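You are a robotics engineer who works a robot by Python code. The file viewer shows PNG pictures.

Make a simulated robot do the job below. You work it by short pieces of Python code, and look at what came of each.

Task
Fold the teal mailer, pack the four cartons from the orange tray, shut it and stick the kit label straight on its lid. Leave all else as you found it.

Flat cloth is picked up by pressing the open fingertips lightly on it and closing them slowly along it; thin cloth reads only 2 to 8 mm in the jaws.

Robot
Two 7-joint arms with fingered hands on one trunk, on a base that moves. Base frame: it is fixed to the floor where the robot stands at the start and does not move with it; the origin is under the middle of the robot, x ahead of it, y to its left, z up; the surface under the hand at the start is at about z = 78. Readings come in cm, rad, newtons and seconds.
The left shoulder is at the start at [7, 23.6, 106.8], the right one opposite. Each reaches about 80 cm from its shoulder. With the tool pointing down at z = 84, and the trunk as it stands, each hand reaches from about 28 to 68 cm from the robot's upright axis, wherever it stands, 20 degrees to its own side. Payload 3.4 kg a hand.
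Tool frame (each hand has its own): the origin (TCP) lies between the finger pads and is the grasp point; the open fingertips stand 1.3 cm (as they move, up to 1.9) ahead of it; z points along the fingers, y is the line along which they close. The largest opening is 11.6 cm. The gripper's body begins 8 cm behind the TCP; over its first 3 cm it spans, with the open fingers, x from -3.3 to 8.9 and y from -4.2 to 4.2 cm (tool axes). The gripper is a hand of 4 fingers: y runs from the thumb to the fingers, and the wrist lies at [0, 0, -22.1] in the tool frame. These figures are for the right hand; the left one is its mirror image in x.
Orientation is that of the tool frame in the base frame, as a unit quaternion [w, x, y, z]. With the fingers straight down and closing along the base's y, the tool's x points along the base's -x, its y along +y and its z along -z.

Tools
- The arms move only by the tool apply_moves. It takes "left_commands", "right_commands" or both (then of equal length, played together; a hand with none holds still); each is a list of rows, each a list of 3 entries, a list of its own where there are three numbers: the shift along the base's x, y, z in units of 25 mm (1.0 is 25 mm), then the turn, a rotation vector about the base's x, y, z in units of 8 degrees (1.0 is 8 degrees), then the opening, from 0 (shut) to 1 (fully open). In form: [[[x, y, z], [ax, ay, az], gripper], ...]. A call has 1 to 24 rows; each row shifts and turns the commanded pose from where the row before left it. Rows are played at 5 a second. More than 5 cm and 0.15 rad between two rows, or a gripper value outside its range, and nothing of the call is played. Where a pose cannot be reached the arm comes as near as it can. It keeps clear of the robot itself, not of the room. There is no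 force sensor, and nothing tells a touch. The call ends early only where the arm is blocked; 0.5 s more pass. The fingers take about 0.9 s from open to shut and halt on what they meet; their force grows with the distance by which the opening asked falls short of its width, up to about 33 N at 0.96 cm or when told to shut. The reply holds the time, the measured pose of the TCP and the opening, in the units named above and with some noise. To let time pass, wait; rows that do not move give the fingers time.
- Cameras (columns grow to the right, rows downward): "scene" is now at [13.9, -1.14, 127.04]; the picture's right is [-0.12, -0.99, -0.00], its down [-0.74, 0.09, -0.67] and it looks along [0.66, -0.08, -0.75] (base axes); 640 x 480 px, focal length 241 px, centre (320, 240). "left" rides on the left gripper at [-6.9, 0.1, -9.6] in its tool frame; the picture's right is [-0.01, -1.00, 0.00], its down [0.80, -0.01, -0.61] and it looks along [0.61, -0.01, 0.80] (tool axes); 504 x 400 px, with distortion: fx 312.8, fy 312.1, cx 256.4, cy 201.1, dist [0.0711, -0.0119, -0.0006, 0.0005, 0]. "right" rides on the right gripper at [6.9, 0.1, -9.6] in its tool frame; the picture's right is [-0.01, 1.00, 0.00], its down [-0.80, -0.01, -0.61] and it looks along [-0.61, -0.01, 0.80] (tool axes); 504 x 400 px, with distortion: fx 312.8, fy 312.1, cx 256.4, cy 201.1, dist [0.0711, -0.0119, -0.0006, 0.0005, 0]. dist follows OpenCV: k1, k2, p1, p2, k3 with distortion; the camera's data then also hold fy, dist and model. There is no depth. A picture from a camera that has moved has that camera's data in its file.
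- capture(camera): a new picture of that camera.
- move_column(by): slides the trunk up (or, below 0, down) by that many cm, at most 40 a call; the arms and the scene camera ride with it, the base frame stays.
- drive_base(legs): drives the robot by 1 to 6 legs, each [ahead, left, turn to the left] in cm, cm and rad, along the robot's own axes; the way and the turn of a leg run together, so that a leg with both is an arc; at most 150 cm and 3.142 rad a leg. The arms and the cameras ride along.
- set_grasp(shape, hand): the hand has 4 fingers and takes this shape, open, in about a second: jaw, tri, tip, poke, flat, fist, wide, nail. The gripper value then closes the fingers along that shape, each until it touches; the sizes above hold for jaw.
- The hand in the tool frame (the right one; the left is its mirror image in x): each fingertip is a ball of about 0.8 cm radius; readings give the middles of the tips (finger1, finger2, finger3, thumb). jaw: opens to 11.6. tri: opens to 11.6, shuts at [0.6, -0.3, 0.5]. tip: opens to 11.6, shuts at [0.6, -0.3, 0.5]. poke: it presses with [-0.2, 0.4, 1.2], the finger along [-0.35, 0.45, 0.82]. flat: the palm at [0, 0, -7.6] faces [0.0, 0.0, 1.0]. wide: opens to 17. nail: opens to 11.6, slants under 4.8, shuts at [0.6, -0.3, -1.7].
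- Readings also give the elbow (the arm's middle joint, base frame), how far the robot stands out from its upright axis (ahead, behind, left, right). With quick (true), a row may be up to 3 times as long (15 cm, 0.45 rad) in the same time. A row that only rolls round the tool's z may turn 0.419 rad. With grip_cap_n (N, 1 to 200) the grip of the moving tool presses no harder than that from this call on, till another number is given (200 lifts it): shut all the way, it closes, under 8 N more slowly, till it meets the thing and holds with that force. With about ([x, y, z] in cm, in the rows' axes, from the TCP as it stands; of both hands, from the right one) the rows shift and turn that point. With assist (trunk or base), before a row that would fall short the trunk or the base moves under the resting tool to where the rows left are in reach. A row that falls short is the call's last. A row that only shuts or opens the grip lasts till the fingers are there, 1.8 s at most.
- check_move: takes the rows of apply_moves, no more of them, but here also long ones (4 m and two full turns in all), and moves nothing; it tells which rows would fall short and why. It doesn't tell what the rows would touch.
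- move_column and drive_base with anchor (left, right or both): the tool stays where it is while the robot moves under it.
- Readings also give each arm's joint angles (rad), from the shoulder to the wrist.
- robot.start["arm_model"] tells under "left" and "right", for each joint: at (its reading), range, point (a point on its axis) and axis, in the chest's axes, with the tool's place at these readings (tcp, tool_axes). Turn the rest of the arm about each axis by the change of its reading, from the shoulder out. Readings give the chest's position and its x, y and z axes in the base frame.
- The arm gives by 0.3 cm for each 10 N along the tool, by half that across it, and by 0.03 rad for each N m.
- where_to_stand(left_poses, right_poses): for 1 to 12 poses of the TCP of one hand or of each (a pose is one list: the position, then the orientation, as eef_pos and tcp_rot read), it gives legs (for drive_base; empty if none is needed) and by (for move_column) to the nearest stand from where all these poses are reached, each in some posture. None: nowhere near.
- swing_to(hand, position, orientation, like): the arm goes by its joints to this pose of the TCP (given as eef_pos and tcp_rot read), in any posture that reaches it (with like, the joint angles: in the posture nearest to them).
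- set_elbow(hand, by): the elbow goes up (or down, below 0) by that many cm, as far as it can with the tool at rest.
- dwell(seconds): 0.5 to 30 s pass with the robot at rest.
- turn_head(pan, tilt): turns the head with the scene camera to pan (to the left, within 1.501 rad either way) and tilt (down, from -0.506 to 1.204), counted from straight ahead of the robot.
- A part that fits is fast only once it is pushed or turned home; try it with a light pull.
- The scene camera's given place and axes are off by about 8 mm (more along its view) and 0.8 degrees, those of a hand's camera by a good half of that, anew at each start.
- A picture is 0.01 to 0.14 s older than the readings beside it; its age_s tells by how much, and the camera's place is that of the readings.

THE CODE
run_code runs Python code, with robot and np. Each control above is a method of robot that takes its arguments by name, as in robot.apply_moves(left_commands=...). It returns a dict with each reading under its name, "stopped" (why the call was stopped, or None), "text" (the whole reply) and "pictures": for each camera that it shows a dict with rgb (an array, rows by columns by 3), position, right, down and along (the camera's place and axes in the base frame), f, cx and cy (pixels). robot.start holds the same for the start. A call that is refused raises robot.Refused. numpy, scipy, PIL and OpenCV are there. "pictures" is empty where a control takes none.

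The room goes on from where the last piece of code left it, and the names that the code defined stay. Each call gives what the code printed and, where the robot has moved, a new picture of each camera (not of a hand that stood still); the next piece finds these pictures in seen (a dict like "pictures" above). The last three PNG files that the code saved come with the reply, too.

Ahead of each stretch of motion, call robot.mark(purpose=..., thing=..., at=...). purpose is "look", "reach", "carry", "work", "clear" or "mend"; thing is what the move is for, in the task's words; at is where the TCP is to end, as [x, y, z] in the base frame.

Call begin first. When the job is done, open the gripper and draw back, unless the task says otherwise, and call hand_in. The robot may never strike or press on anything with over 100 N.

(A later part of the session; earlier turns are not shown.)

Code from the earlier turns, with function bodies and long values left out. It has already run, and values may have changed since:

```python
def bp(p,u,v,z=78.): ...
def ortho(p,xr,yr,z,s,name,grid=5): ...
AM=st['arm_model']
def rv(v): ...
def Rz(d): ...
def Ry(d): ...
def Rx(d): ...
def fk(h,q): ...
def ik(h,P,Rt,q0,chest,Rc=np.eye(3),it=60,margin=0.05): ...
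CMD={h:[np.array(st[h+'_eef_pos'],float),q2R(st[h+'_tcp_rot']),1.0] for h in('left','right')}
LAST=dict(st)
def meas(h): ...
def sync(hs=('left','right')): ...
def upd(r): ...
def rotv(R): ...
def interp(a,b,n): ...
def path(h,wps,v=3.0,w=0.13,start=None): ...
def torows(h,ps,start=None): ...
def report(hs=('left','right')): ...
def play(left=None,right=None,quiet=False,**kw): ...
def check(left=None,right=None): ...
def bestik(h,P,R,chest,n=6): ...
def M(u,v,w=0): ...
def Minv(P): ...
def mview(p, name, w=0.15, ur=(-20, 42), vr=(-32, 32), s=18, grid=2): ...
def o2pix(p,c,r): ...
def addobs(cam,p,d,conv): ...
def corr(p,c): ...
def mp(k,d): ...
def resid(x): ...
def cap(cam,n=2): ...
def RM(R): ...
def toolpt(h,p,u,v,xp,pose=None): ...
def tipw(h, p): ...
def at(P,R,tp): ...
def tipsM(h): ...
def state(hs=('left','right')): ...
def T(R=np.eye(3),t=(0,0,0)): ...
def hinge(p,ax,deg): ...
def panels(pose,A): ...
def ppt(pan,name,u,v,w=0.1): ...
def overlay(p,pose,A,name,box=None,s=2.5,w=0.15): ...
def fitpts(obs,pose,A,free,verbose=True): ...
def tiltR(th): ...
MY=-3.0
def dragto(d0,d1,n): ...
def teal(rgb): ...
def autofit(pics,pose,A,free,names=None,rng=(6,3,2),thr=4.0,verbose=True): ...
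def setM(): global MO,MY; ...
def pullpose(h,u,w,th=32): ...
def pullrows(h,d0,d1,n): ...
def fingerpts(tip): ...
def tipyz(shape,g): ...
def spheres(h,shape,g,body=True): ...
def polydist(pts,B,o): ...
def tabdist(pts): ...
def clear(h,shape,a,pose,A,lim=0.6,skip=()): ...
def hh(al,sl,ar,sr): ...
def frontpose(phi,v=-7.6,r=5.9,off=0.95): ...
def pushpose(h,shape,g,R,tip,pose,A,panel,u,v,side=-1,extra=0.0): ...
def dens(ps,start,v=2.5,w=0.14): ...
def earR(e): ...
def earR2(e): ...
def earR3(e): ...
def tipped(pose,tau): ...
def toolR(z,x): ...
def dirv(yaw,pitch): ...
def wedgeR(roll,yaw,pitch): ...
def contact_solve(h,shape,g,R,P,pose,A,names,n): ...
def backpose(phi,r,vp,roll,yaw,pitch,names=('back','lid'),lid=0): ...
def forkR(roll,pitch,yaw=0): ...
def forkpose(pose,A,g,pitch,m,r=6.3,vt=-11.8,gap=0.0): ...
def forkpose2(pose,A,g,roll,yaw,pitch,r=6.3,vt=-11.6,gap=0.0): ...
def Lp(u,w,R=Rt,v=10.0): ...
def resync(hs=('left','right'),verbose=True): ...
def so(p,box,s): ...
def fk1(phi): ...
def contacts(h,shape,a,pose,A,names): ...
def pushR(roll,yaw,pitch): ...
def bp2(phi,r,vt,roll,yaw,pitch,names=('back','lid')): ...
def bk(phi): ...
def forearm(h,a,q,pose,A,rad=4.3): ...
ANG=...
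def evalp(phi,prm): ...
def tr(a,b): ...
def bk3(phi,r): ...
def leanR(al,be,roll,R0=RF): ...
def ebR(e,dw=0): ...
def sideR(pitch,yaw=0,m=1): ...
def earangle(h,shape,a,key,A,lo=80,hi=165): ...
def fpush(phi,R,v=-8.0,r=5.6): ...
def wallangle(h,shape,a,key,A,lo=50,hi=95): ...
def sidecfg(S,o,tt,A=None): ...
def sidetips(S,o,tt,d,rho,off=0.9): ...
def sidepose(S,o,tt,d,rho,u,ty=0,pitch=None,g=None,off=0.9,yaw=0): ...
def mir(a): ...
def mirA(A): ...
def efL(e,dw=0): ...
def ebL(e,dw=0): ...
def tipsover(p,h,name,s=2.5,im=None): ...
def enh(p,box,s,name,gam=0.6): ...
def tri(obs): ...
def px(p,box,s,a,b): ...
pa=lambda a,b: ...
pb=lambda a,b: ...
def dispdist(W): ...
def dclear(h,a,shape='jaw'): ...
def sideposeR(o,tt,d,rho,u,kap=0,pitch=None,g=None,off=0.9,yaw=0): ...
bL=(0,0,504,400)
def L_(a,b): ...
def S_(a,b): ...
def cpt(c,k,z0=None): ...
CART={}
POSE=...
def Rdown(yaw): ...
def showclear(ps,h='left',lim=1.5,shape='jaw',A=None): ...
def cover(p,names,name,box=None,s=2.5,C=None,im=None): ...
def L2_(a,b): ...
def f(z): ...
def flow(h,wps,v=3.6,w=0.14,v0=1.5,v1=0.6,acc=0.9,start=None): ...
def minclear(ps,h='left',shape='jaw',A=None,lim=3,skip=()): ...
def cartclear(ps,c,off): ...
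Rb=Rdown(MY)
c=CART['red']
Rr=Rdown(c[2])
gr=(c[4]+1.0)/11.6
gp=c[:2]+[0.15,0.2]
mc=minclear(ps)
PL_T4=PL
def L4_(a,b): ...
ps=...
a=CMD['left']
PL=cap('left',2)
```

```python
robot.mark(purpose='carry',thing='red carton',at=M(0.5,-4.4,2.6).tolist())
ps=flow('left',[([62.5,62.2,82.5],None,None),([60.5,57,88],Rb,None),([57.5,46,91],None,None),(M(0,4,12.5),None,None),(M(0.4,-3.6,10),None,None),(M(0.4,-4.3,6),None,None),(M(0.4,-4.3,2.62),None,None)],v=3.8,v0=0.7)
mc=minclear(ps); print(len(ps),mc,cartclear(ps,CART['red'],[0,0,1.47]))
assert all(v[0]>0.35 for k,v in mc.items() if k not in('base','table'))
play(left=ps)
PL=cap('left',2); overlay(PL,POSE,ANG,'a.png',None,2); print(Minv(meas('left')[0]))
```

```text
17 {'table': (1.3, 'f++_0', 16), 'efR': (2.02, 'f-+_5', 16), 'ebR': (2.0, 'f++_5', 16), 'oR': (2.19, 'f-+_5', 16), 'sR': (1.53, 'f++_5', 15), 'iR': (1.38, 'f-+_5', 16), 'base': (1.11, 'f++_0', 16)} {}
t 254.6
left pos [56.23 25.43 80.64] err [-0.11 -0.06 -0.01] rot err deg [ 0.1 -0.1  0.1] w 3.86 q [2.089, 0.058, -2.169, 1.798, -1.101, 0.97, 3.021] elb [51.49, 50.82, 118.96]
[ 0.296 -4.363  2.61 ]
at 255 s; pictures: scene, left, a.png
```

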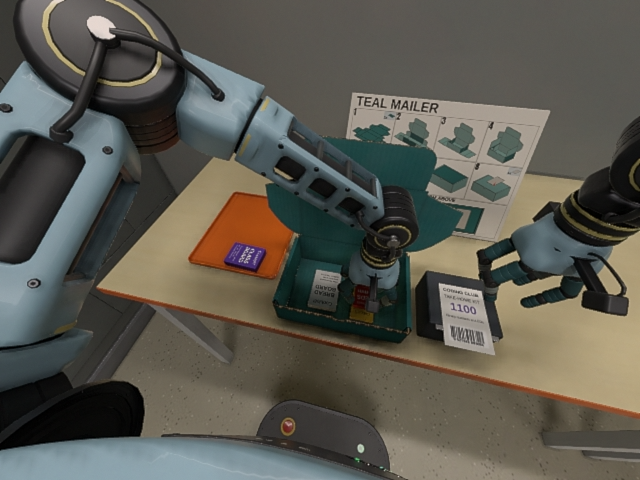

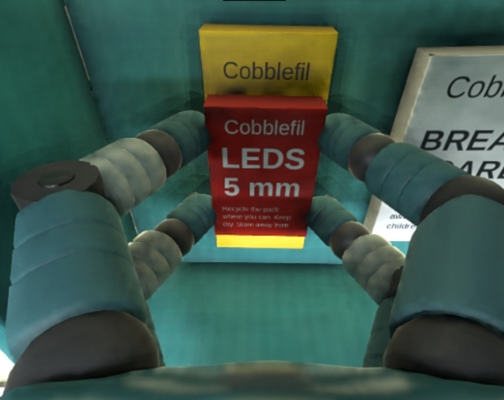

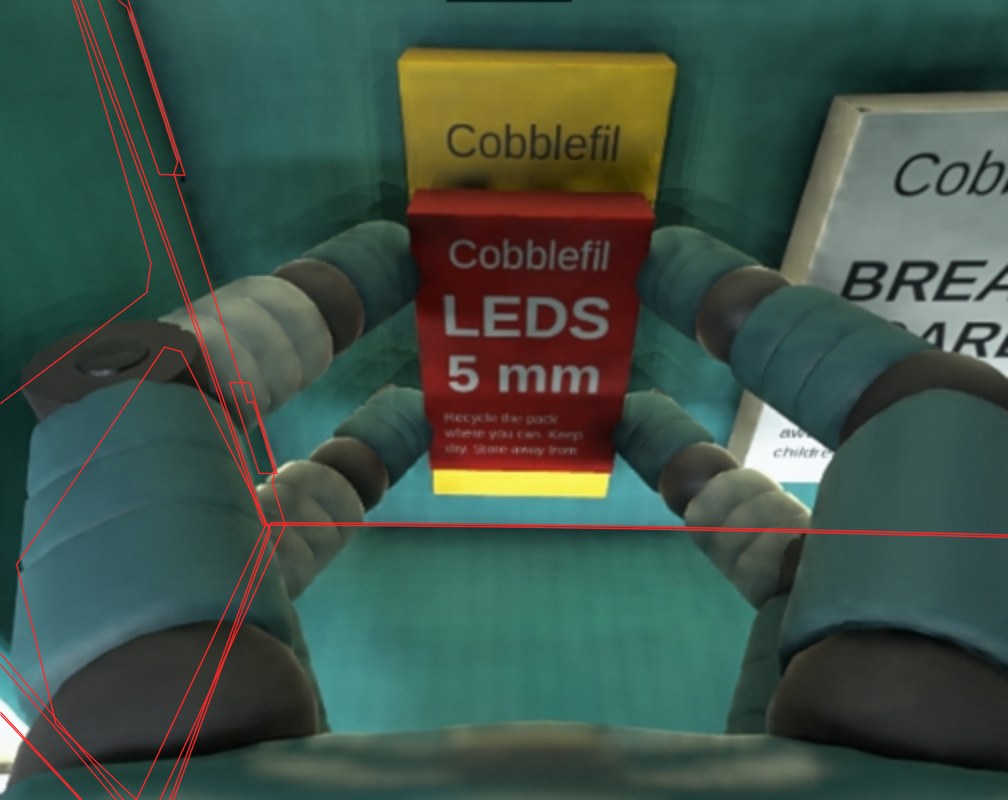

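```python
robot.mark(purpose='clear',thing='red carton',at=M(0.3,-4,10).tolist())
a=CMD['left']; play(left=[[a[0],a[1],0.43]],quiet=True)
CART['purple'][:2]=[61.85,53.62]; c=CART['purple']; Rp=Rdown(c[2]); gq=(c[4]+1.1)/11.6; gp=c[:2].copy()
ps=flow('left',[(M(0.4,-4.2,6.5),None,None),(M(0,-0.5,11),None,None),(M(0,9,12.8),None,0.55),([59,49.5,89.5],Rp,0.7),([61.3,53.3,85.5],None,gq),([gp[0],gp[1],82.8],None,None)],v=4.0,v1=1.0)
mc=minclear(ps); print(len(ps),mc); assert all(v[0]>0.35 for k,v in mc.items() if k not in('base','table'))
robot.mark(purpose='reach',thing='purple carton',at=[gp[0],gp[1],80.1])
play(left=ps)
PL=cap('left',3); cover(PL,['purple'],'a.png')
```

```text
13 {'base': (2.89, 'f++_0', 0), 'efR': (1.97, 'f-+_5', 0), 'ebR': (1.78, 'f++_5', 0), 'oR': (1.73, 'f++_5', 0), 'sR': (1.0, 'f++_5', 0), 'iR': (1.0, 'f++_5', 0), 'sL': (2.81, 'f++_0', 8), 'iL': (2.94, 'f-+_0', 7), 'oL': (2.81, 'f++_0', 8), 'dL': (2.81, 'f++_5', 11)}
t 259.0
left pos [61.6  53.57 82.97] err [-0.25 -0.05  0.17] rot err deg [-0.2  0.   0.3] w 8.87 q [2.066, 1.119, -2.187, 2.077, -1.464, 1.325, 2.423] elb [41.82, 76.23, 112.39]
at 259 s; pictures: scene, left, a.png
```

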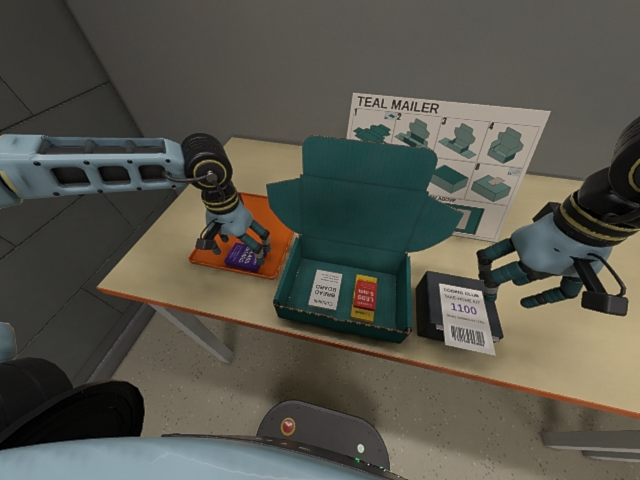

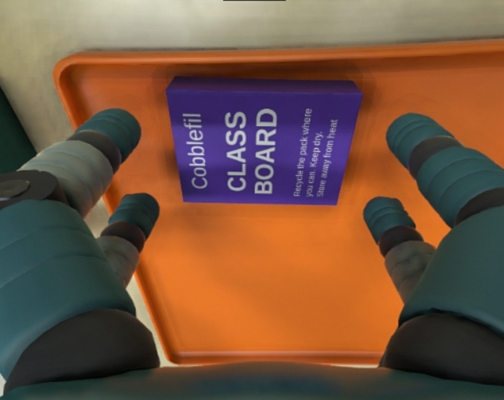

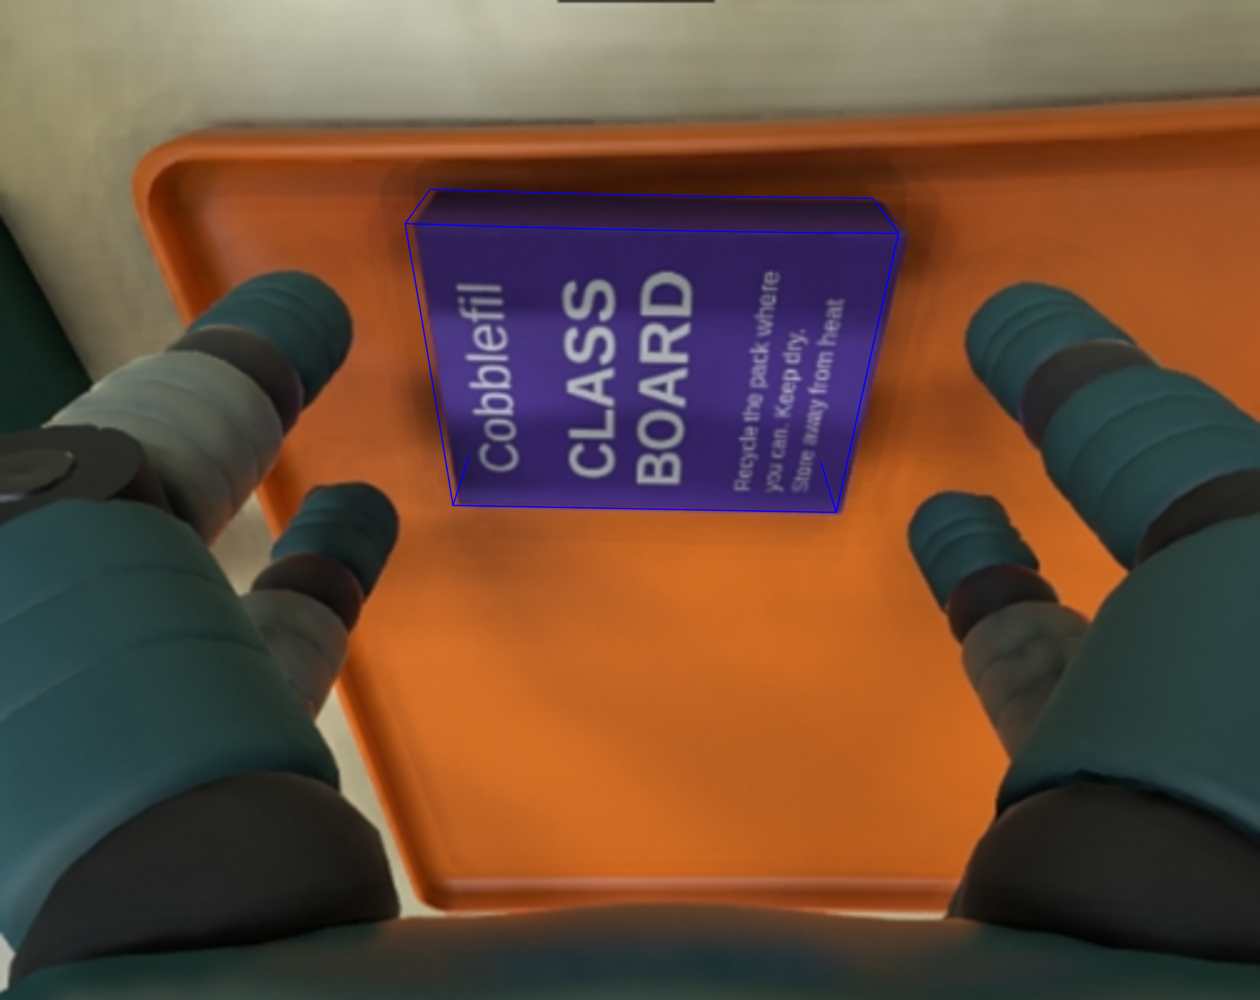

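```python
ps=path('left',[([61.95,53.72,81.2],None,None,1.6),([61.95,53.72,80.0],None,None,0.7)])
play(left=ps)
a=CMD['left']; play(left=[[a[0],a[1],0.54]])
zg=meas('left')[0][2]; print(LAST['left_fingertips'])
assert 7.2<LAST['left_gripper_width']<8.1
wrel=zg-78.3+1.24+0.02
robot.mark(purpose='carry',thing='purple carton',at=M(0.3,3.9,wrel).tolist())
ps=flow('left',[([61.7,53.6,83],None,None),([59.5,51,88.5],Rb,None),([57.3,45,91],None,None),(M(0.1,7,12),None,None),(M(0.3,4.0,9),None,None),(M(0.3,3.95,6),None,None),(M(0.3,3.95,wrel),None,None)],v=3.8,v0=0.7)
ps2=[[a[0],a[1],0.68] for a in ps]
mc=minclear(ps2); print(len(ps),mc,cartclear(ps,CART['purple'],[0,0,zg-78.3]))
assert all(v[0]>0.35 for k,v in mc.items() if k not in('base','table'))
play(left=ps)
PL=cap('left',2); overlay(PL,POSE,ANG,'a.png',None,2); print(Minv(meas('left')[0]))
```

```text
t 260.3
left pos [61.94 53.52 80.  ] err [-0.01 -0.2   0.  ] rot err deg [-0.2  0.   0.3] w 8.87 q [1.998, 1.098, -2.208, 2.058, -1.518, 1.258, 2.433] elb [42.58, 75.73, 111.49]
t 261.1
left pos [61.93 53.51 80.01] err [-0.02 -0.21  0.01] rot err deg [-0.2  0.   0.3] w 7.48 q [1.998, 1.098, -2.208, 2.058, -1.518, 1.257, 2.435] elb [42.58, 75.73, 111.49]
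[[-1.87, 4.45, 0.51], [1.86, 4.48, 0.5], [1.89, -4.46, 0.52], [-1.89, -4.45, 0.5]]
13 {'table': (1.65, 'f++_0', 12), 'dL': (2.82, 'f++_5', 2), 'ebL': (1.36, 'f+-_5', 12), 'oL': (1.55, 'f+-_5', 12), 'sL': (0.86, 'f+-_5', 11), 'iL': (0.78, 'f+-_5', 12), 'efL': (1.43, 'f--_5', 12), 'base': (1.46, 'f++_0', 12)} {'sL': (2.5, 8), 'iL': (2.5, 8)}
t 264.3
left pos [56.51 33.68 81.21] err [-0.2  -0.05  0.21] rot err deg [0.  0.  0.2] w 7.48 q [2.063, 0.398, -2.162, 2.033, -1.297, 1.049, 3.016] elb [51.2, 60.17, 117.94]
[0.105 3.89  3.18 ]
at 264 s; pictures: scene, left, a.png
```

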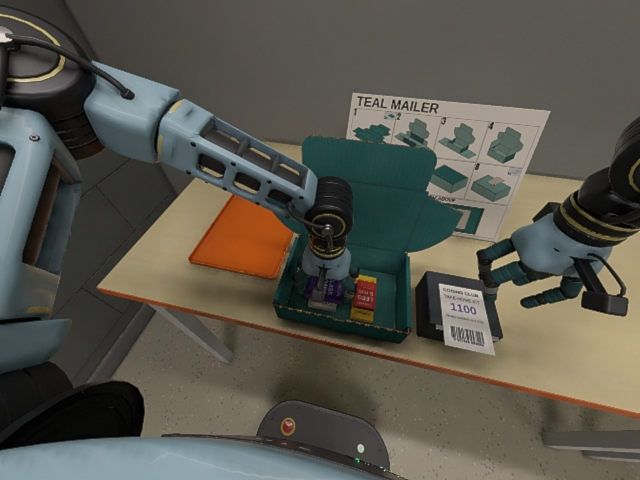

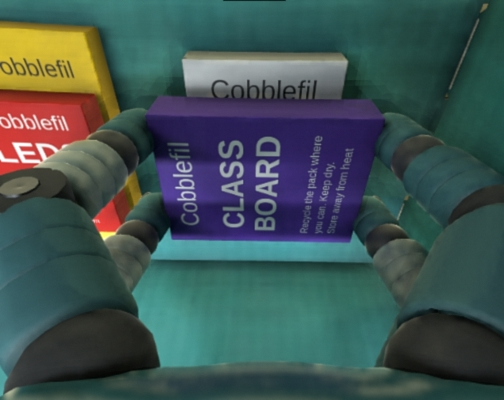

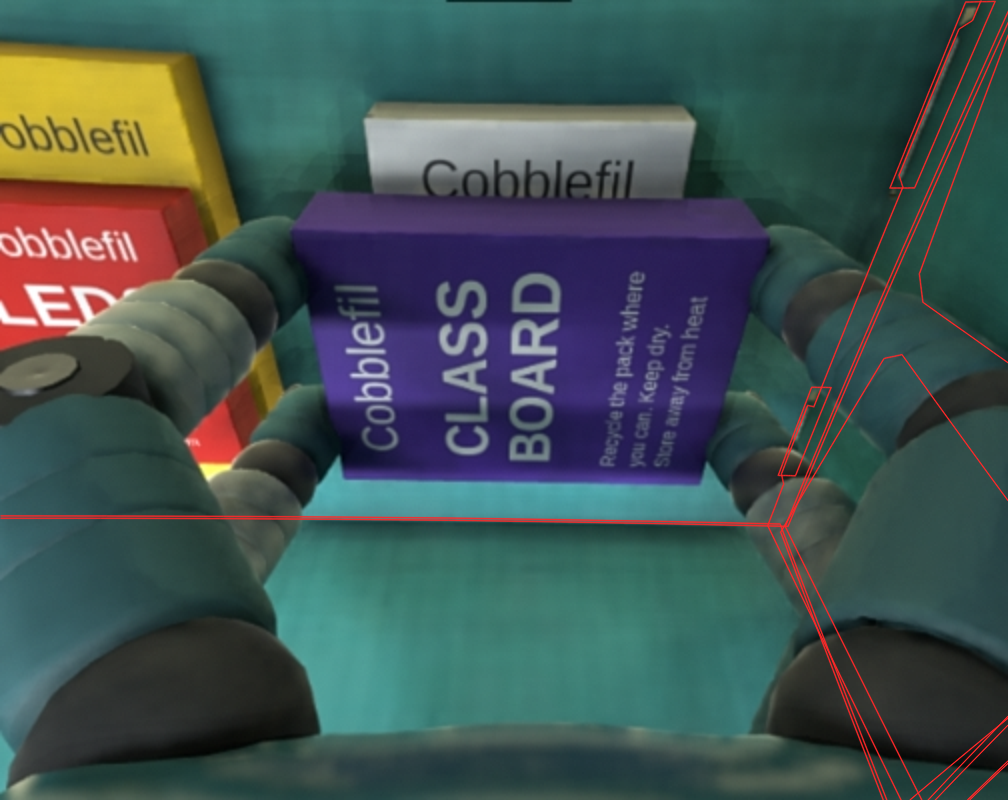

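```python
print({h:np.round(AM[h]['range'],2).tolist() for h in AM if h in('left','right')})
print(LAST['chest position'],LAST['robot x, y, heading'],{k:v for k,v in LAST.items() if 'stand' in k or 'out' in k})
print(LAST['left_joint angles'],LAST['right_joint angles'])
def onpanel(h,panel,pt,z,cam,A,g=0.0,pose=None,back=0.0):
    B=panels(POSE if pose is None else pose,A)[panel][0]; z=B[:3,:3]@np.array(z,float); cam=B[:3,:3]@np.array(cam,float)
    R=toolR(z,cam if h=='right' else -cam); return [at((B@[pt[0],pt[1],0.1,1])[:3],R,[0,0,0.5+back]),R,g]
def flapP(h,A,r0=10.5,d0=3.9,lam=45,g=0.0,back=0.0,pose=None):
    s=1 if h=='left' else -1; l=np.radians(lam)
    return onpanel(h,'dL' if s>0 else 'dR',(15.38+r0,s*(11+d0)),(-np.cos(l),-s*np.sin(l),0),(-np.sin(l),s*np.cos(l),0),A,g,pose,back)
def tuckP(A,s0=4.0,v0=7.6,lam=50,g=0.0,back=0.0,pose=None):
    l=np.radians(lam); return onpanel('right','tuck',(30.38+s0,-v0),(-np.cos(l),np.sin(l),0),(-np.sin(l),-np.cos(l),0),A,g,pose,back)
def AA(**k):
    a=dict(ANG); 
    if 'd' in k: k['dL']=k['dR']=k.pop('d')
    a.update(k); return a
for t in(0,60,100,110,120,130): print('tuck',t,clear('right','jaw',tuckP(AA(tuck=t)),POSE,AA(tuck=t),1.5,skip=('tuck',)))
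for lam in(35,45,55):
  for d,l,b in[(0,0,84),(50,0,84),(96,0,84),(96,25,88),(95,45,89),(95,52,89)]:
    A=AA(tuck=57,d=d,lid=l,back=b); a=flapP('right',A,lam=lam); print(lam,d,l,clear('right','jaw',a,POSE,A,1.2,skip=('dR',)),dclear('right',a),Minv(a[0]-22.1*a[1][:,2]).round(1))
```

```text
{'left': [[-1.15, 2.97], [-0.4, 2.57], [-2.57, 2.57], [0.03, 2.51], [-2.86, 2.86], [-2.01, 2.01], [-3.0, 3.0]], 'right': [[-1.15, 2.97], [-0.4, 2.57], [-2.57, 2.57], [0.03, 2.51], [-2.86, 2.86], [-2.01, 2.01], [-3.0, 3.0]]}
[18.65, 30.38, 106.96] [18.63, 30.57, -0.072] {'stands out': [41.7, 26.3, 38.8, 53.7], "left joints allow a turn about the tool's z of": [5.934, 0.0], "right joints allow a turn about the tool's z of": [0.349, -5.585]}
[2.063, 0.398, -2.162, 2.033, -1.297, 1.049, 3.016] [2.162, 1.11, -1.876, 2.213, -1.236, 1.604, 2.595]
tuck 0 {}
tuck 60 {}
tuck 100 {'lid': (1.46, 'f++_0')}
tuck 110 {'lid': (1.21, 'f++_0')}
tuck 120 {'lid': (0.89, 'f++_0'), 'dR': (1.28, 'f++_3')}
tuck 130 {'lid': (0.48, 'f++_3'), 'dR': (0.45, 'f++_5')}
35 0 0 {} (9.0, 'f++_0') [ 11.6 -27.9  36.6]
35 50 0 {} (8.9, 'f+-_0') [ -1.3 -21.8  37.9]
35 96 0 {'tuck': (-0.08, 'f-+_9')} (9.9, 'f+-_0') [-5.1 -9.2 38.3]
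35 96 25 {'tuck': (-0.08, 'f-+_9')} (6.9, 'f+-_0') [-18.8  -9.2  27.9]
35 95 45 {'tuck': (-0.04, 'f-+_9')} (2.8, 'f+-_5') [-24.4  -9.5  17. ]
35 95 52 {'tuck': (-0.04, 'f-+_9'), 'efR': (0.84, 'f+-_1'), 'oR': (0.49, 'f+-_2'), 'sR': (0.47, 'f+-_1'), 'iR': (0.48, 'f+-_0')} (1.1, 'f+-_5') [-25.3  -9.5  13. ]
45 0 0 {} (8.7, 'f++_0') [ 11.3 -30.9  34.1]
45 50 0 {} (8.6, 'f+-_0') [ -3.9 -23.8  35.6]
45 96 0 {} (9.7, 'f+-_0') [-8.4 -8.9 36.1]
45 96 25 {} (6.7, 'f+-_2') [-20.6  -8.9  24.4]
45 95 45 {} (2.1, 'f+-_5') [-24.8  -9.3  13. ]
45 95 52 {'front': (0.26, 'f++_7'), 'efR': (0.62, 'f+-_2'), 'oR': (0.21, 'f+-_2'), 'sR': (0.21, 'f+-_2'), 'iR': (0.37, 'f+-_1')} (0.6, 'f+-_5') [-25.2  -9.3   9. ]
55 0 0 {} (8.5, 'f++_0') [ 11.  -33.4  31.1]
55 50 0 {} (8.4, 'f+-_0') [ -6.1 -25.4  32.8]
55 96 0 {} (9.4, 'f+-_0') [-11.2  -8.7  33.4]
55 96 25 {} (5.4, 'cam') [-21.7  -8.7  20.6]
55 95 45 {'front': (1.05, 'f++_8'), 'oR': (0.97, 'f+-_7'), 'sR': (1.06, 'f+-_7')} (1.5, 'f+-_5') [-24.5  -9.    9.1]
55 95 52 {'front': (-0.76, 'f++_8'), 'efR': (0.4, 'f+-_2'), 'oR': (-0.02, 'f+-_3'), 'sR': (-0.02, 'f+-_3'), 'iR': (0.3, 'f+-_1'), 'table': (0.38, 'cam')} (0.3, 'f+-_5') [-24.4  -9.    5.2]
at 264 s; pictures: none, as the robot has not moved
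```

```python
HD=-0.072
def chestat(back,dz=0,left=0): return np.array([18.63,30.5,106.85+dz])+Rz(np.degrees(HD))@np.array([-back,left,0])
def track(h,poses,q,chest,start=None):
    Rc=Rz(np.degrees(HD)); out=[]; rg=np.array(AM[h]['range'])
    for a in poses:
        q,ep,er,pts=ik(h,a[0],a[1],q,chest,Rc); out.append((q.copy(),ep+20*er,np.minimum(q-rg[:,0],rg[:,1]-q),pts))
    return out
def summ(o): 
    m=np.array([x[2] for x in o]); return 'err %.1f'%max(x[1] for x in o)+' margins '+str(m.min(0).round(2))+' qend '+str(o[-1][0].round(2))
def foldseq(h,lam=45,tuck=57,th=45):
    return [flapP(h,AA(tuck=tuck,d=d),lam=lam) for d in np.linspace(0,96,13)]+[flapP(h,AA(tuck=tuck,d=96,lid=l,back=min(89,84+l/4)),lam=lam) for l in np.linspace(5,th,9)]
for back,dz in[(8,0),(11,0),(14,0),(8,8),(11,6),(5,12)]:
    ch=chestat(back,dz); sh=ch-chestat(0); print('back',back,'dz',dz)
    for h in('left','right'):
        st=[CMD[h][0]+sh+[0,0,10 if h=='left' else 0],CMD[h][1],0]; q=np.array(LAST[h+'_joint angles'])
        if h=='right':
            tk=[tuckP(AA(tuck=t)) for t in np.linspace(0,120,16)]
            o=track(h,dens(tk[:1],st),q,ch); o=track(h,tk,o[-1][0],ch); print('  tuck',summ(o)); q=o[8][0]; st=tk[8]
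        fs=foldseq(h); o=track(h,dens(fs[:1],st),q,ch); o=track(h,fs,o[-1][0],ch); print('  ',h,summ(o),'elbow end',o[-1][3][3].round(0))
```

```text
back 8 dz 0
   left err 18.1 margins [0.75 1.1  0.56 0.05 0.05 0.12 0.05] qend [ 1.29  0.8  -1.3   2.46 -2.81  1.75  2.95] elbow end [ 41.  70. 102.]
  tuck err 0.0 margins [1.22 0.95 0.98 0.3  0.05 0.59 2.03] qend [ 0.45  0.9  -0.73  2.04 -2.81 -0.18  0.32]
   right err 17.7 margins [0.85 0.96 0.67 0.05 0.05 0.09 0.05] qend [ 1.31  0.71 -1.32  2.46 -2.81  1.78  2.95] elbow end [ 36. -10. 102.]
back 11 dz 0
   left err 16.8 margins [0.74 1.09 0.51 0.05 0.05 0.22 0.05] qend [ 1.27  0.89 -1.29  2.46 -2.81  1.62  2.95] elbow end [ 36.  73. 102.]
  tuck err 0.0 margins [1.23 0.79 1.   0.43 0.05 0.49 2.24] qend [ 0.58  0.86 -0.83  1.92 -2.81 -0.22  0.36]
   right err 16.8 margins [0.84 0.97 0.63 0.05 0.05 0.19 0.05] qend [ 1.3   0.8  -1.31  2.46 -2.81  1.66  2.95] elbow end [ 32. -12. 102.]
back 14 dz 0
   left err 16.0 margins [0.74 0.89 0.47 0.05 0.05 0.31 0.05] qend [ 1.26  0.96 -1.28  2.46 -2.81  1.53  2.95] elbow end [ 32.  74. 102.]
  tuck err 0.6 margins [1.21 0.55 1.01 0.27 0.39 0.34 2.61] qend [ 0.83  0.88 -1.08  1.79 -2.47 -0.31  0.13]
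   right err 16.3 margins [0.84 0.79 0.58 0.11 0.05 0.29 0.05] qend [ 1.31  0.82 -1.33  2.4  -2.81  1.57  2.95] elbow end [ 28. -12. 102.]
back 8 dz 8
   left err 21.9 margins [0.93 1.11 0.45 0.05 0.05 0.27 0.05] qend [ 1.15  0.95 -1.32  2.46 -2.81  1.52  2.95] elbow end [ 37.  74. 108.]
  tuck err 0.0 margins [1.35 1.   0.9  0.37 0.05 0.72 2.08] qend [ 0.36  0.83 -0.81  1.87 -2.81 -0.37  0.18]
   right err 22.0 margins [0.95 0.97 0.48 0.05 0.05 0.24 0.05] qend [ 1.2   0.85 -1.36  2.46 -2.81  1.58  2.95] elbow end [ 33. -13. 108.]
back 11 dz 6
   left err 19.9 margins [0.87 1.1  0.45 0.05 0.05 0.31 0.05] qend [ 1.18  0.98 -1.31  2.46 -2.81  1.49  2.95] elbow end [ 34.  74. 107.]
  tuck err 0.0 margins [1.33 0.85 0.95 0.47 0.05 0.6  2.31] qend [ 0.5   0.81 -0.86  1.8  -2.81 -0.35  0.26]
   right err 20.2 margins [0.97 0.97 0.56 0.07 0.05 0.28 0.05] qend [ 1.22  0.87 -1.35  2.45 -2.81  1.54  2.95] elbow end [ 30. -13. 107.]
back 5 dz 12
   left err 25.0 margins [1.02 1.12 0.41 0.05 0.05 0.26 0.05] qend [ 1.09  0.97 -1.34  2.46 -2.81  1.49  2.95] elbow end [ 40.  74. 111.]
  tuck err 0.0 margins [1.35 1.11 0.84 0.31 0.05 0.85 1.97] qend [ 0.22  0.82 -0.8   1.87 -2.81 -0.45  0.08]
   right err 25.0 margins [0.82 0.98 0.16 0.05 0.05 0.23 0.05] qend [ 1.14  0.85 -1.39  2.46 -2.81  1.57  2.95] elbow end [ 36. -13. 111.]
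at 264 s; pictures: none, as the robot has not moved
```

```python
for back,dz in[(8,0),(11,0),(14,0),(11,-5),(11,5)]:
    ch=chestat(back,dz); print('back',back,'dz',dz)
    for h in('left','right'):
        fs=foldseq(h)
        o=track(h,fs[:1]*3,np.array([1.6,0.9,-1.6,0.9,1.7,-1.0,-1.3]),ch); q0=o[-1][0]
        o=track(h,fs,q0,ch); print('  ',h,'q0',q0.round(2),summ(o),'elbow end',o[-1][3][3].round(0))
        if h=='right':
            tk=[tuckP(AA(tuck=t)) for t in np.linspace(0,120,16)]
            o=track(h,tk[:1]*3,q0,ch); q0=o[-1][0]; o=track(h,tk,q0,ch); print('   tuck q0',q0.round(2),summ(o))
ch=chestat(11,0)
o=track('right',tk[:1]*3,np.array([1.6,0.9,-1.6,0.9,1.7,-1.0,-1.3]),ch); o=track('right',tk,o[-1][0],ch)
for x in o: print(x[0].round(2))
fs=foldseq('left'); o=track('left',fs[:1]*3,np.array([1.6,0.9,-1.6,0.9,1.7,-1.0,-1.3]),ch); o=track('left',fs,o[-1][0],ch); print()
for x in o: print(x[0].round(2),x[3][3].round(0))
```

```text
back 8 dz 0
   left q0 [ 1.55  0.81 -1.37  1.21  2.24 -1.49 -2.66] err 2.6 margins [1.11 1.09 0.78 0.05 0.62 0.13 0.34] qend [ 0.67  0.79 -1.53  2.46 -0.86 -1.71 -0.03] elbow end [34. 71. 90.]
   right q0 [ 1.55  0.72 -1.37  1.18  2.23 -1.46 -2.63] err 0.3 margins [0.84 0.18 0.05 0.05 0.63 0.05 0.37] qend [ 2.13 -0.23 -2.52  2.39  0.6  -1.96  1.42] elbow end [ 40.  13. 119.]
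   tuck q0 [ 1.67  0.53 -1.32  1.06  2.28 -1.46 -2.5 ] err 0.0 margins [1.3  0.93 1.17 0.3  0.58 0.55 0.35] qend [ 0.38  0.85 -0.65  2.04 -0.05  0.17 -2.48]
back 11 dz 0
   left q0 [ 1.57  0.68 -1.36  0.97  2.22 -1.55 -2.74] err 0.2 margins [1.1  1.   0.37 0.05 0.64 0.05 0.26] qend [ 1.52  0.6  -2.19  2.39 -0.34 -1.96  0.5 ] elbow end [ 41.  66. 104.]
   right q0 [ 1.57  0.58 -1.37  0.94  2.22 -1.53 -2.72] err 0.0 margins [1.05 0.8  0.34 0.12 0.65 0.05 0.28] qend [ 1.43  0.51 -2.09  2.32 -0.34 -1.96  0.44] elbow end [ 36.  -6. 102.]
   tuck q0 [ 1.69  0.38 -1.32  0.78  2.27 -1.55 -2.6 ] err 0.0 margins [1.28 0.79 1.18 0.43 0.6  0.46 0.24] qend [ 0.57  0.86 -0.82  1.92  0.3   0.22 -2.76]
back 14 dz 0
   left q0 [ 1.59  0.49 -1.36  0.62  2.19 -1.65 -2.86] err 0.0 margins [1.09 0.89 0.33 0.14 0.67 0.13 0.14] qend [ 1.62  0.57 -2.24  2.31 -0.24 -1.87  0.59] elbow end [ 38.  66. 106.]
   right q0 [ 1.6   0.38 -1.37  0.56  2.19 -1.63 -2.86] err 0.0 margins [1.03 0.77 0.29 0.21 0.67 0.1  0.14] qend [ 1.71  0.37 -2.28  2.25 -0.08 -1.9   0.71] elbow end [ 35.  -2. 109.]
   tuck q0 [ 1.77  0.04 -1.3   0.09  2.21 -1.74 -2.86] err 34.1 margins [1.08 0.1  1.04 0.05 0.66 0.26 0.05] qend [ 0.73  0.84 -0.95  1.79  0.41  0.27 -2.81]
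back 11 dz -5
   left q0 [ 1.66  0.64 -1.35  0.9   2.23 -1.64 -2.69] err 1.8 margins [0.96 1.04 0.7  0.05 0.63 0.14 0.31] qend [ 1.26  0.74 -1.8   2.46 -0.44 -1.87  0.16] elbow end [38. 69. 95.]
   right q0 [ 1.66  0.54 -1.35  0.87  2.23 -1.61 -2.67] err 0.0 margins [0.9  0.65 0.24 0.07 0.64 0.05 0.33] qend [ 2.02  0.25 -2.32  2.42  0.24 -1.96  0.9 ] elbow end [ 37.   1. 112.]
   tuck q0 [ 1.79  0.29 -1.3   0.59  2.27 -1.66 -2.6 ] err 0.0 margins [1.17 0.69 1.21 0.41 0.59 0.35 0.26] qend [ 0.7   0.91 -0.83  1.99  0.33  0.12 -2.67]
back 11 dz 5
   left q0 [ 1.48  0.69 -1.38  0.99  2.21 -1.48 -2.8 ] err 0.0 margins [1.23 0.95 0.3  0.11 0.65 0.05 0.2 ] qend [ 1.42  0.54 -2.27  2.26 -0.42 -1.96  0.59] elbow end [ 41.  65. 106.]
   right q0 [ 1.48  0.6  -1.39  0.96  2.21 -1.46 -2.78] err 0.0 margins [1.19 0.8  0.31 0.19 0.66 0.06 0.22] qend [ 1.36  0.45 -2.19  2.2  -0.41 -1.95  0.54] elbow end [ 37.  -4. 105.]
   tuck q0 [ 1.6   0.44 -1.34  0.88  2.26 -1.46 -2.64] err 0.0 margins [1.37 0.84 1.15 0.46 0.61 0.55 0.12] qend [ 0.51  0.82 -0.86  1.82  0.34  0.33 -2.88]
[ 1.69  0.38 -1.32  0.78  2.26 -1.55 -2.6 ]
[ 1.67  0.51 -1.31  1.03  2.22 -1.4  -2.61]
[ 1.65  0.62 -1.3   1.23  2.17 -1.27 -2.62]
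[ 1.63  0.71 -1.3   1.4   2.11 -1.14 -2.65]
[ 1.6   0.79 -1.3   1.55  2.04 -1.02 -2.67]
[ 1.57  0.86 -1.3   1.68  1.96 -0.89 -2.7 ]
[ 1.54  0.92 -1.31  1.79  1.87 -0.76 -2.72]
[ 1.51  0.98 -1.32  1.89  1.77 -0.63 -2.75]
[ 1.47  1.03 -1.35  1.97  1.64 -0.5  -2.76]
[ 1.43  1.07 -1.37  2.03  1.48 -0.36 -2.74]
[ 1.36  1.09 -1.38  2.07  1.23 -0.24 -2.66]
[ 1.19  1.09 -1.27  2.09  0.91 -0.16 -2.54]
[ 0.97  1.05 -1.1   2.08  0.66 -0.1  -2.51]
[ 0.78  1.   -0.96  2.05  0.49 -0.01 -2.57]
[ 0.65  0.93 -0.87  1.99  0.39  0.09 -2.66]
[ 0.57  0.86 -0.82  1.92  0.31  0.22 -2.76]

[ 1.57  0.68 -1.36  0.97  2.22 -1.55 -2.74] [ 40.  68. 107.]
[ 1.56  0.8  -1.37  1.19  2.19 -1.41 -2.56] [ 38.  71. 107.]
[ 1.57  0.9  -1.39  1.37  2.14 -1.28 -2.37] [ 37.  73. 107.]
[ 1.6   0.97 -1.42  1.53  2.06 -1.16 -2.17] [ 35.  74. 108.]
[ 1.63  1.02 -1.46  1.67  1.95 -1.07 -1.95] [ 34.  75. 108.]
[ 1.67  1.06 -1.5   1.78  1.82 -1.02 -1.7 ] [ 33.  76. 109.]
[ 1.72  1.07 -1.54  1.88  1.67 -0.99 -1.43] [ 33.  76. 109.]
[ 1.76  1.05 -1.58  1.96  1.52 -1.01 -1.17] [ 33.  76. 110.]
[ 1.8   1.02 -1.6   2.01  1.39 -1.07 -0.91] [ 34.  75. 111.]
[ 1.82  0.96 -1.62  2.04  1.28 -1.15 -0.68] [ 35.  74. 111.]
[ 1.84  0.88 -1.64  2.05  1.21 -1.26 -0.48] [ 36.  72. 112.]
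[ 1.86  0.79 -1.65  2.03  1.17 -1.36 -0.3 ] [ 38.  70. 113.]
[ 1.87  0.69 -1.66  1.98  1.15 -1.47 -0.14] [ 39.  68. 113.]
[ 1.87  0.73 -1.7   2.12  1.01 -1.48 -0.02] [ 38.  69. 113.]
[ 1.86  0.76 -1.75  2.24  0.85 -1.5   0.1 ] [ 38.  70. 113.]
[ 1.84  0.76 -1.81  2.34  0.68 -1.55  0.21] [ 38.  70. 112.]
[ 1.81  0.75 -1.88  2.42  0.49 -1.62  0.32] [ 39.  69. 111.]
[ 1.78  0.72 -1.96  2.46  0.33 -1.68  0.39] [ 39.  69. 110.]
[ 1.72  0.69 -2.02  2.46  0.16 -1.76  0.44] [ 40.  68. 109.]
[ 1.68  0.65 -2.1   2.46  0.   -1.83  0.49] [ 40.  67. 108.]
[ 1.64  0.61 -2.18  2.44 -0.14 -1.91  0.54] [ 41.  66. 107.]
[ 1.52  0.6  -2.19  2.39 -0.34 -1.96  0.5 ] [ 41.  66. 104.]
at 264 s; pictures: none, as the robot has not moved
```

```python
Rc=Rz(np.degrees(HD))
def simswing(h,q0,q1,ch,g=0.3,n=21,verbose=True,A=None):
    P=[];
    for k in np.linspace(0,1,n):
        p,R,pts,axs=fk(h,q0+(q1-q0)*k); P.append([Rc@p+ch,Rc@R,g])
    a,b=P[0][0],P[-1][0]; e=(b-a)/np.linalg.norm(b-a)
    dev=max(np.linalg.norm(x[0]-(a+e*np.clip((x[0]-a)@e,0,np.linalg.norm(b-a)))) for x in P)
    if verbose: print('  dev %.1f'%dev,'sink %.1f'%(min(a[2],b[2])-min(x[0][2] for x in P)),minclear(P,h,lim=8,A=A),'path',[x[0].round(0).tolist() for x in P[::4]])
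    return P,dev
ch=chestat(12); sh=ch-chestat(0)
for h in('left','right'):
    st=[M(0,5,12)+sh,CMD['left'][1],0] if h=='left' else [CMD[h][0]+sh,CMD[h][1],0]
    q0=track(h,dens([st],[CMD[h][0]+sh,CMD[h][1],0]) or [st],np.array(LAST[h+'_joint angles']),ch)[-1][0]; print(h,st[0].round(1),q0.round(2))
    base=flapP('left',ANG,lam=43) if h=='left' else tuckP(ANG); s=1 if h=='left' else -1
    for off in([0,6*s,6],[-10,8*s,6],[-18,8*s,4],[-10,8*s,14]):
        tg=[base[0]+off,base[1],0]; o=track(h,[tg]*3,np.array([1.6,0.9,-1.4,1.2,2.0,-1.3,-2.6]),ch); print(' ',off,tg[0].round(1),summ(o[-1:])); simswing(h,q0,o[-1][0],ch)
```

```text
left [44.5 35.7 90. ] [ 2.26  0.47 -2.09  2.03 -1.06  1.2   2.88]
  [0, 6, 6] [ 66.7  50.5 102.6] err 0.0 margins [1.25 1.   1.2  0.61 0.67 0.2  0.16] qend [ 1.72  0.6  -1.37  0.65  2.19 -1.81 -2.84]
  dev 34.4 sink 0.0 {'front': (3.23, 'f+-_0', 0), 'efL': (5.06, 'f+-_0', 0), 'oL': (5.28, 'f+-_0', 0), 'sL': (4.91, 'f+-_0', 0), 'iL': (4.91, 'f+-_0', 0), 'tuck': (5.96, 'f--_5', 6), 'dL': (3.96, 'f++_0', 19), 'lid': (7.36, 'f++_0', 19)} path [[44.0, 36.0, 90.0], [50.0, 18.0, 104.0], [69.0, 22.0, 122.0], [84.0, 41.0, 119.0], [80.0, 51.0, 105.0], [67.0, 50.0, 103.0]]
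  [-10, 8, 6] [ 56.7  52.5 102.6] err 0.0 margins [1.32 1.48 1.25 1.09 0.57 0.35 0.41] qend [ 1.65  1.08 -1.31  1.42  2.29 -1.65 -2.59]
  dev 32.3 sink 0.0 {'front': (3.23, 'f+-_0', 0), 'efL': (5.06, 'f+-_0', 0), 'oL': (5.28, 'f+-_0', 0), 'sL': (4.91, 'f+-_0', 0), 'iL': (4.91, 'f+-_0', 0), 'tuck': (3.73, 'f-+_5', 14), 'lid': (6.57, 'f++_0', 17), 'dL': (2.89, 'f-+_0', 17)} path [[44.0, 36.0, 90.0], [45.0, 20.0, 103.0], [61.0, 23.0, 118.0], [75.0, 39.0, 115.0], [71.0, 50.0, 103.0], [57.0, 52.0, 103.0]]
  [-18, 8, 4] [ 48.7  52.5 100.6] err 0.0 margins [1.37 1.19 1.26 0.68 0.51 0.48 0.48] qend [ 1.6   1.37 -1.3   1.84  2.35 -1.53 -2.52]
  dev 31.0 sink 0.0 {'front': (3.23, 'f+-_0', 0), 'efL': (5.06, 'f+-_0', 0), 'oL': (5.28, 'f+-_0', 0), 'sL': (4.91, 'f+-_0', 0), 'iL': (4.91, 'f+-_0', 0), 'tuck': (0.6, 'f-+_0', 13), 'lid': (4.2, 'f-+_0', 14), 'dL': (3.22, 'f-+_0', 15)} path [[44.0, 36.0, 90.0], [42.0, 22.0, 102.0], [56.0, 24.0, 116.0], [69.0, 38.0, 113.0], [64.0, 49.0, 101.0], [49.0, 52.0, 101.0]]
  [-10, 8, 14] [ 56.7  52.5 110.6] err 0.0 margins [1.16 1.37 1.29 1.22 0.55 0.2  0.51] qend [ 1.81  0.97 -1.28  1.25  2.31 -1.81 -2.49]
  dev 32.2 sink 0.0 {'front': (3.23, 'f+-_0', 0), 'efL': (5.06, 'f+-_0', 0), 'oL': (5.28, 'f+-_0', 0), 'sL': (4.91, 'f+-_0', 0), 'iL': (4.91, 'f+-_0', 0), 'tuck': (7.82, 'f++_0', 17)} path [[44.0, 36.0, 90.0], [46.0, 19.0, 105.0], [63.0, 23.0, 123.0], [76.0, 40.0, 122.0], [72.0, 50.0, 110.0], [57.0, 52.0, 111.0]]
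right [41.6  7.  94. ] [ 2.15  1.11 -1.88  2.2  -1.24  1.6   2.58]
  [0, -6, 6] [ 66.3  15.2 111. ] err 0.9 margins [1.16 0.69 1.38 0.37 0.71 0.2  0.3 ] qend [ 1.81  0.29 -1.18  0.41  2.15 -1.81 -2.7 ]
  dev 27.6 sink 0.0 {'tuck': (4.42, 'f+-_0', 20)} path [[42.0, 7.0, 94.0], [51.0, 25.0, 110.0], [67.0, 21.0, 132.0], [80.0, 5.0, 132.0], [79.0, 4.0, 115.0], [65.0, 15.0, 111.0]]
  [-10, -8, 6] [ 56.3  13.2 111. ] err 0.0 margins [1.22 1.21 1.31 1.23 0.5  0.4  0.58] qend [ 1.75  0.81 -1.25  1.27  2.36 -1.61 -2.42]
  dev 21.6 sink 0.0 {'tuck': (6.31, 'f-+_0', 18)} path [[42.0, 7.0, 94.0], [45.0, 24.0, 107.0], [58.0, 24.0, 125.0], [72.0, 11.0, 126.0], [71.0, 8.0, 113.0], [56.0, 13.0, 111.0]]
  [-18, -8, 4] [ 48.3  13.2 109. ] err 0.0 margins [1.27 1.47 1.33 0.79 0.44 0.53 0.69] qend [ 1.7   1.1  -1.23  1.72  2.42 -1.47 -2.31]
  dev 22.2 sink 0.0 {'tuck': (7.73, 'f++_0', 16)} path [[42.0, 7.0, 94.0], [42.0, 24.0, 106.0], [52.0, 25.0, 123.0], [65.0, 14.0, 124.0], [64.0, 10.0, 112.0], [48.0, 13.0, 109.0]]
  [-10, -8, 14] [ 56.3  13.2 119. ] err 0.0 margins [1.05 1.06 1.34 0.97 0.5  0.24 0.64] qend [ 1.91  0.65 -1.22  1.    2.37 -1.77 -2.36]
  dev 22.1 sink 0.0 {} path [[42.0, 7.0, 94.0], [47.0, 25.0, 109.0], [60.0, 22.0, 131.0], [73.0, 9.0, 133.0], [72.0, 7.0, 120.0], [56.0, 13.0, 119.0]]
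at 264 s; pictures: none, as the robot has not moved
```

```python
ch=chestat(12.5); sh=ch-chestat(0)
rng_=np.random.default_rng(0)
BEST={}
for h in('left','right'):
    s=1 if h=='left' else -1
    st=[M(-1,9,14)+sh,Rdown(MY+0),0] if h=='left' else [CMD[h][0]+sh,CMD[h][1],0]
    q0=track(h,dens([st],[CMD[h][0]+sh,CMD[h][1],0]) or [st],np.array(LAST[h+'_joint angles']),ch)[-1][0]
    base=flapP('left',ANG,lam=43,back=5) if h=='left' else tuckP(ANG,back=5)
    def cost(z,pr=False):
        q1=z; P,dev=simswing(h,q0,q1,ch,n=11,verbose=False); X=np.array([p[0] for p in P])
        L=np.linalg.norm(np.diff(X,axis=0),axis=1).sum()+np.linalg.norm(X[-1]-base[0])
        Rr=sum(np.linalg.norm(rotv(a[1]@b[1].T)) for a,b in zip(P[1:],P[:-1]))+np.linalg.norm(rotv(base[1]@P[-1][1].T))
        pen=10*max(0,dev-15)+10*max(0,X[:,0].max()-54)+10*max(0,92-X[:,2].min())+5*max(0,(s*(29.5-X[:,1])).max()+0)+300*max(0,q1[5]+0.55)+100*max(0,abs(q1[2]+1.6)-0.3)+100*max(0,abs(q1[0]-1.75)-0.3)+100*max(0,1.5-q1[4])+100*max(0,q1[3]-2.35)
        if pr: print(h,'L',L.round(1),'rot',round(Rr,2),'dev',round(dev,1),'pen',round(pen,1))
        return L+12*Rr+pen
    from scipy.optimize import minimize
    r=minimize(cost,[1.7,1.2,-1.5,2.0,1.8,-0.6,-2.4],method='Nelder-Mead',options=dict(maxfev=900)); cost(r.x,True); print(q0.round(2),r.x.round(2))
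    P,_=simswing(h,q0,r.x,ch); print('  end z',P[-1][1][:,2].round(2),'base',base[0].round(1)); BEST[h]=r.x
```

```text
left L 81.2 rot 3.83 dev 15.0 pen 29.7
[ 2.34  0.63 -2.11  2.13 -1.06  1.26  2.83] [ 2.05  1.25 -1.76  2.35  1.97 -0.56 -1.09]
  dev 15.0 sink 0.0 {'front': (5.69, 'f+-_0', 0), 'efL': (5.89, 'f+-_0', 0), 'oL': (5.83, 'f+-_0', 0), 'sL': (6.01, 'f+-_0', 0), 'iL': (6.01, 'f+-_0', 0)} path [[43.0, 40.0, 92.0], [35.0, 29.0, 98.0], [37.0, 24.0, 110.0], [45.0, 25.0, 115.0], [51.0, 30.0, 112.0], [47.0, 33.0, 105.0]]
  end z [ 0.3  -0.84 -0.45] base [ 67.3  47.8 100.2]
right L 76.4 rot 4.05 dev 15.0 pen 0
[ 2.15  1.11 -1.88  2.2  -1.24  1.6   2.58] [ 1.81  1.22 -1.47  2.35  1.5  -0.57 -0.95]
  dev 15.0 sink 0.0 {} path [[41.0, 7.0, 94.0], [36.0, 21.0, 99.0], [37.0, 29.0, 111.0], [43.0, 29.0, 119.0], [51.0, 25.0, 117.0], [50.0, 23.0, 108.0]]
  end z [ 0.59  0.72 -0.35] base [ 66.4  17.4 108.2]
at 264 s; pictures: none, as the robot has not moved
```

```python
robot.mark(purpose='clear',thing='purple carton',at=M(-1,8,15).tolist())
a=CMD['left']; play(left=[[a[0],a[1],0.73]],quiet=True,grip_cap_n=200)
ps=flow('left',[(M(0.3,3.95,7),None,None),(M(0,4.6,11.5),None,0.6),(M(-1,8,15),Rdown(MY+12),0.3)],v=3.5,v1=1.5)
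mc=minclear(ps); print(len(ps),mc); assert all(v[0]>0.3 for k,v in mc.items() if k not in('base','table'))
play(left=ps)
PL=cap('left',2); enh(PL,(0,0,504,400),2,'a.png',0.7)
robot.mark(purpose='reach',thing='lid of the teal mailer',at=(CMD['left'][0]+[-12,0.9,0]).tolist())
r=upd(robot.drive_base(legs=[[-12,0,0]])); print(r['stopped'],LAST['robot x, y, heading'],LAST['chest position']); sync(); resync(); report()
PS=cap('scene',3)
POSE2,A=autofit([PS],POSE,ANG,['x','y','yaw','back'],names=['lid','tuck','dR','dL','back','oR','sR'],rng=(3,2,2)); overlay(PS,POSE2,A,'b.png',(220,100,480,320),4)
```

```text
6 {'efL': (1.66, 'f--_3', 0), 'ebL': (1.63, 'f+-_3', 0), 'oL': (1.69, 'f+-_4', 0), 'sL': (0.94, 'f+-_4', 0), 'iL': (0.94, 'f+-_4', 0)}
t 267.2
left pos [55.27 37.87 93.11] err [-0.37  0.02  0.08] rot err deg [ 0.1  0.2 -0. ] w 3.15 q [2.447, 0.569, -2.166, 2.122, -0.949, 1.21, 3.011] elb [44.97, 64.96, 124.32]
None [6.25, 31.2, -0.07] [6.42, 31.42, 106.68]
resync left [ 0.17  0.08 -0.03] spread 0.07
resync right [-0.01 -0.12 -0.16] spread 0.07
left pos [43.06 38.62 93.11] err [-0.17 -0.08  0.03] rot err deg [0. 0. 0.] w 3.38 q [2.449, 0.567, -2.164, 2.124, -0.949, 1.211, 3.011] elb [32.72, 65.86, 124.4]
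right pos [41.48  7.16 94.15] err [0.01 0.12 0.16] rot err deg [0. 0. 0.] w 3.31 q [2.164, 1.11, -1.874, 2.211, -1.234, 1.606, 2.595] elb [22.4, -16.86, 114.26]
68 pts {'x': (56.34, 0.22), 'y': (29.87, 0.06), 'yaw': (-3.44, 0.38), 'back': (84.17, 0.73)} med 0.25
at 269 s; pictures: scene, right, left, a.png, b.png
```

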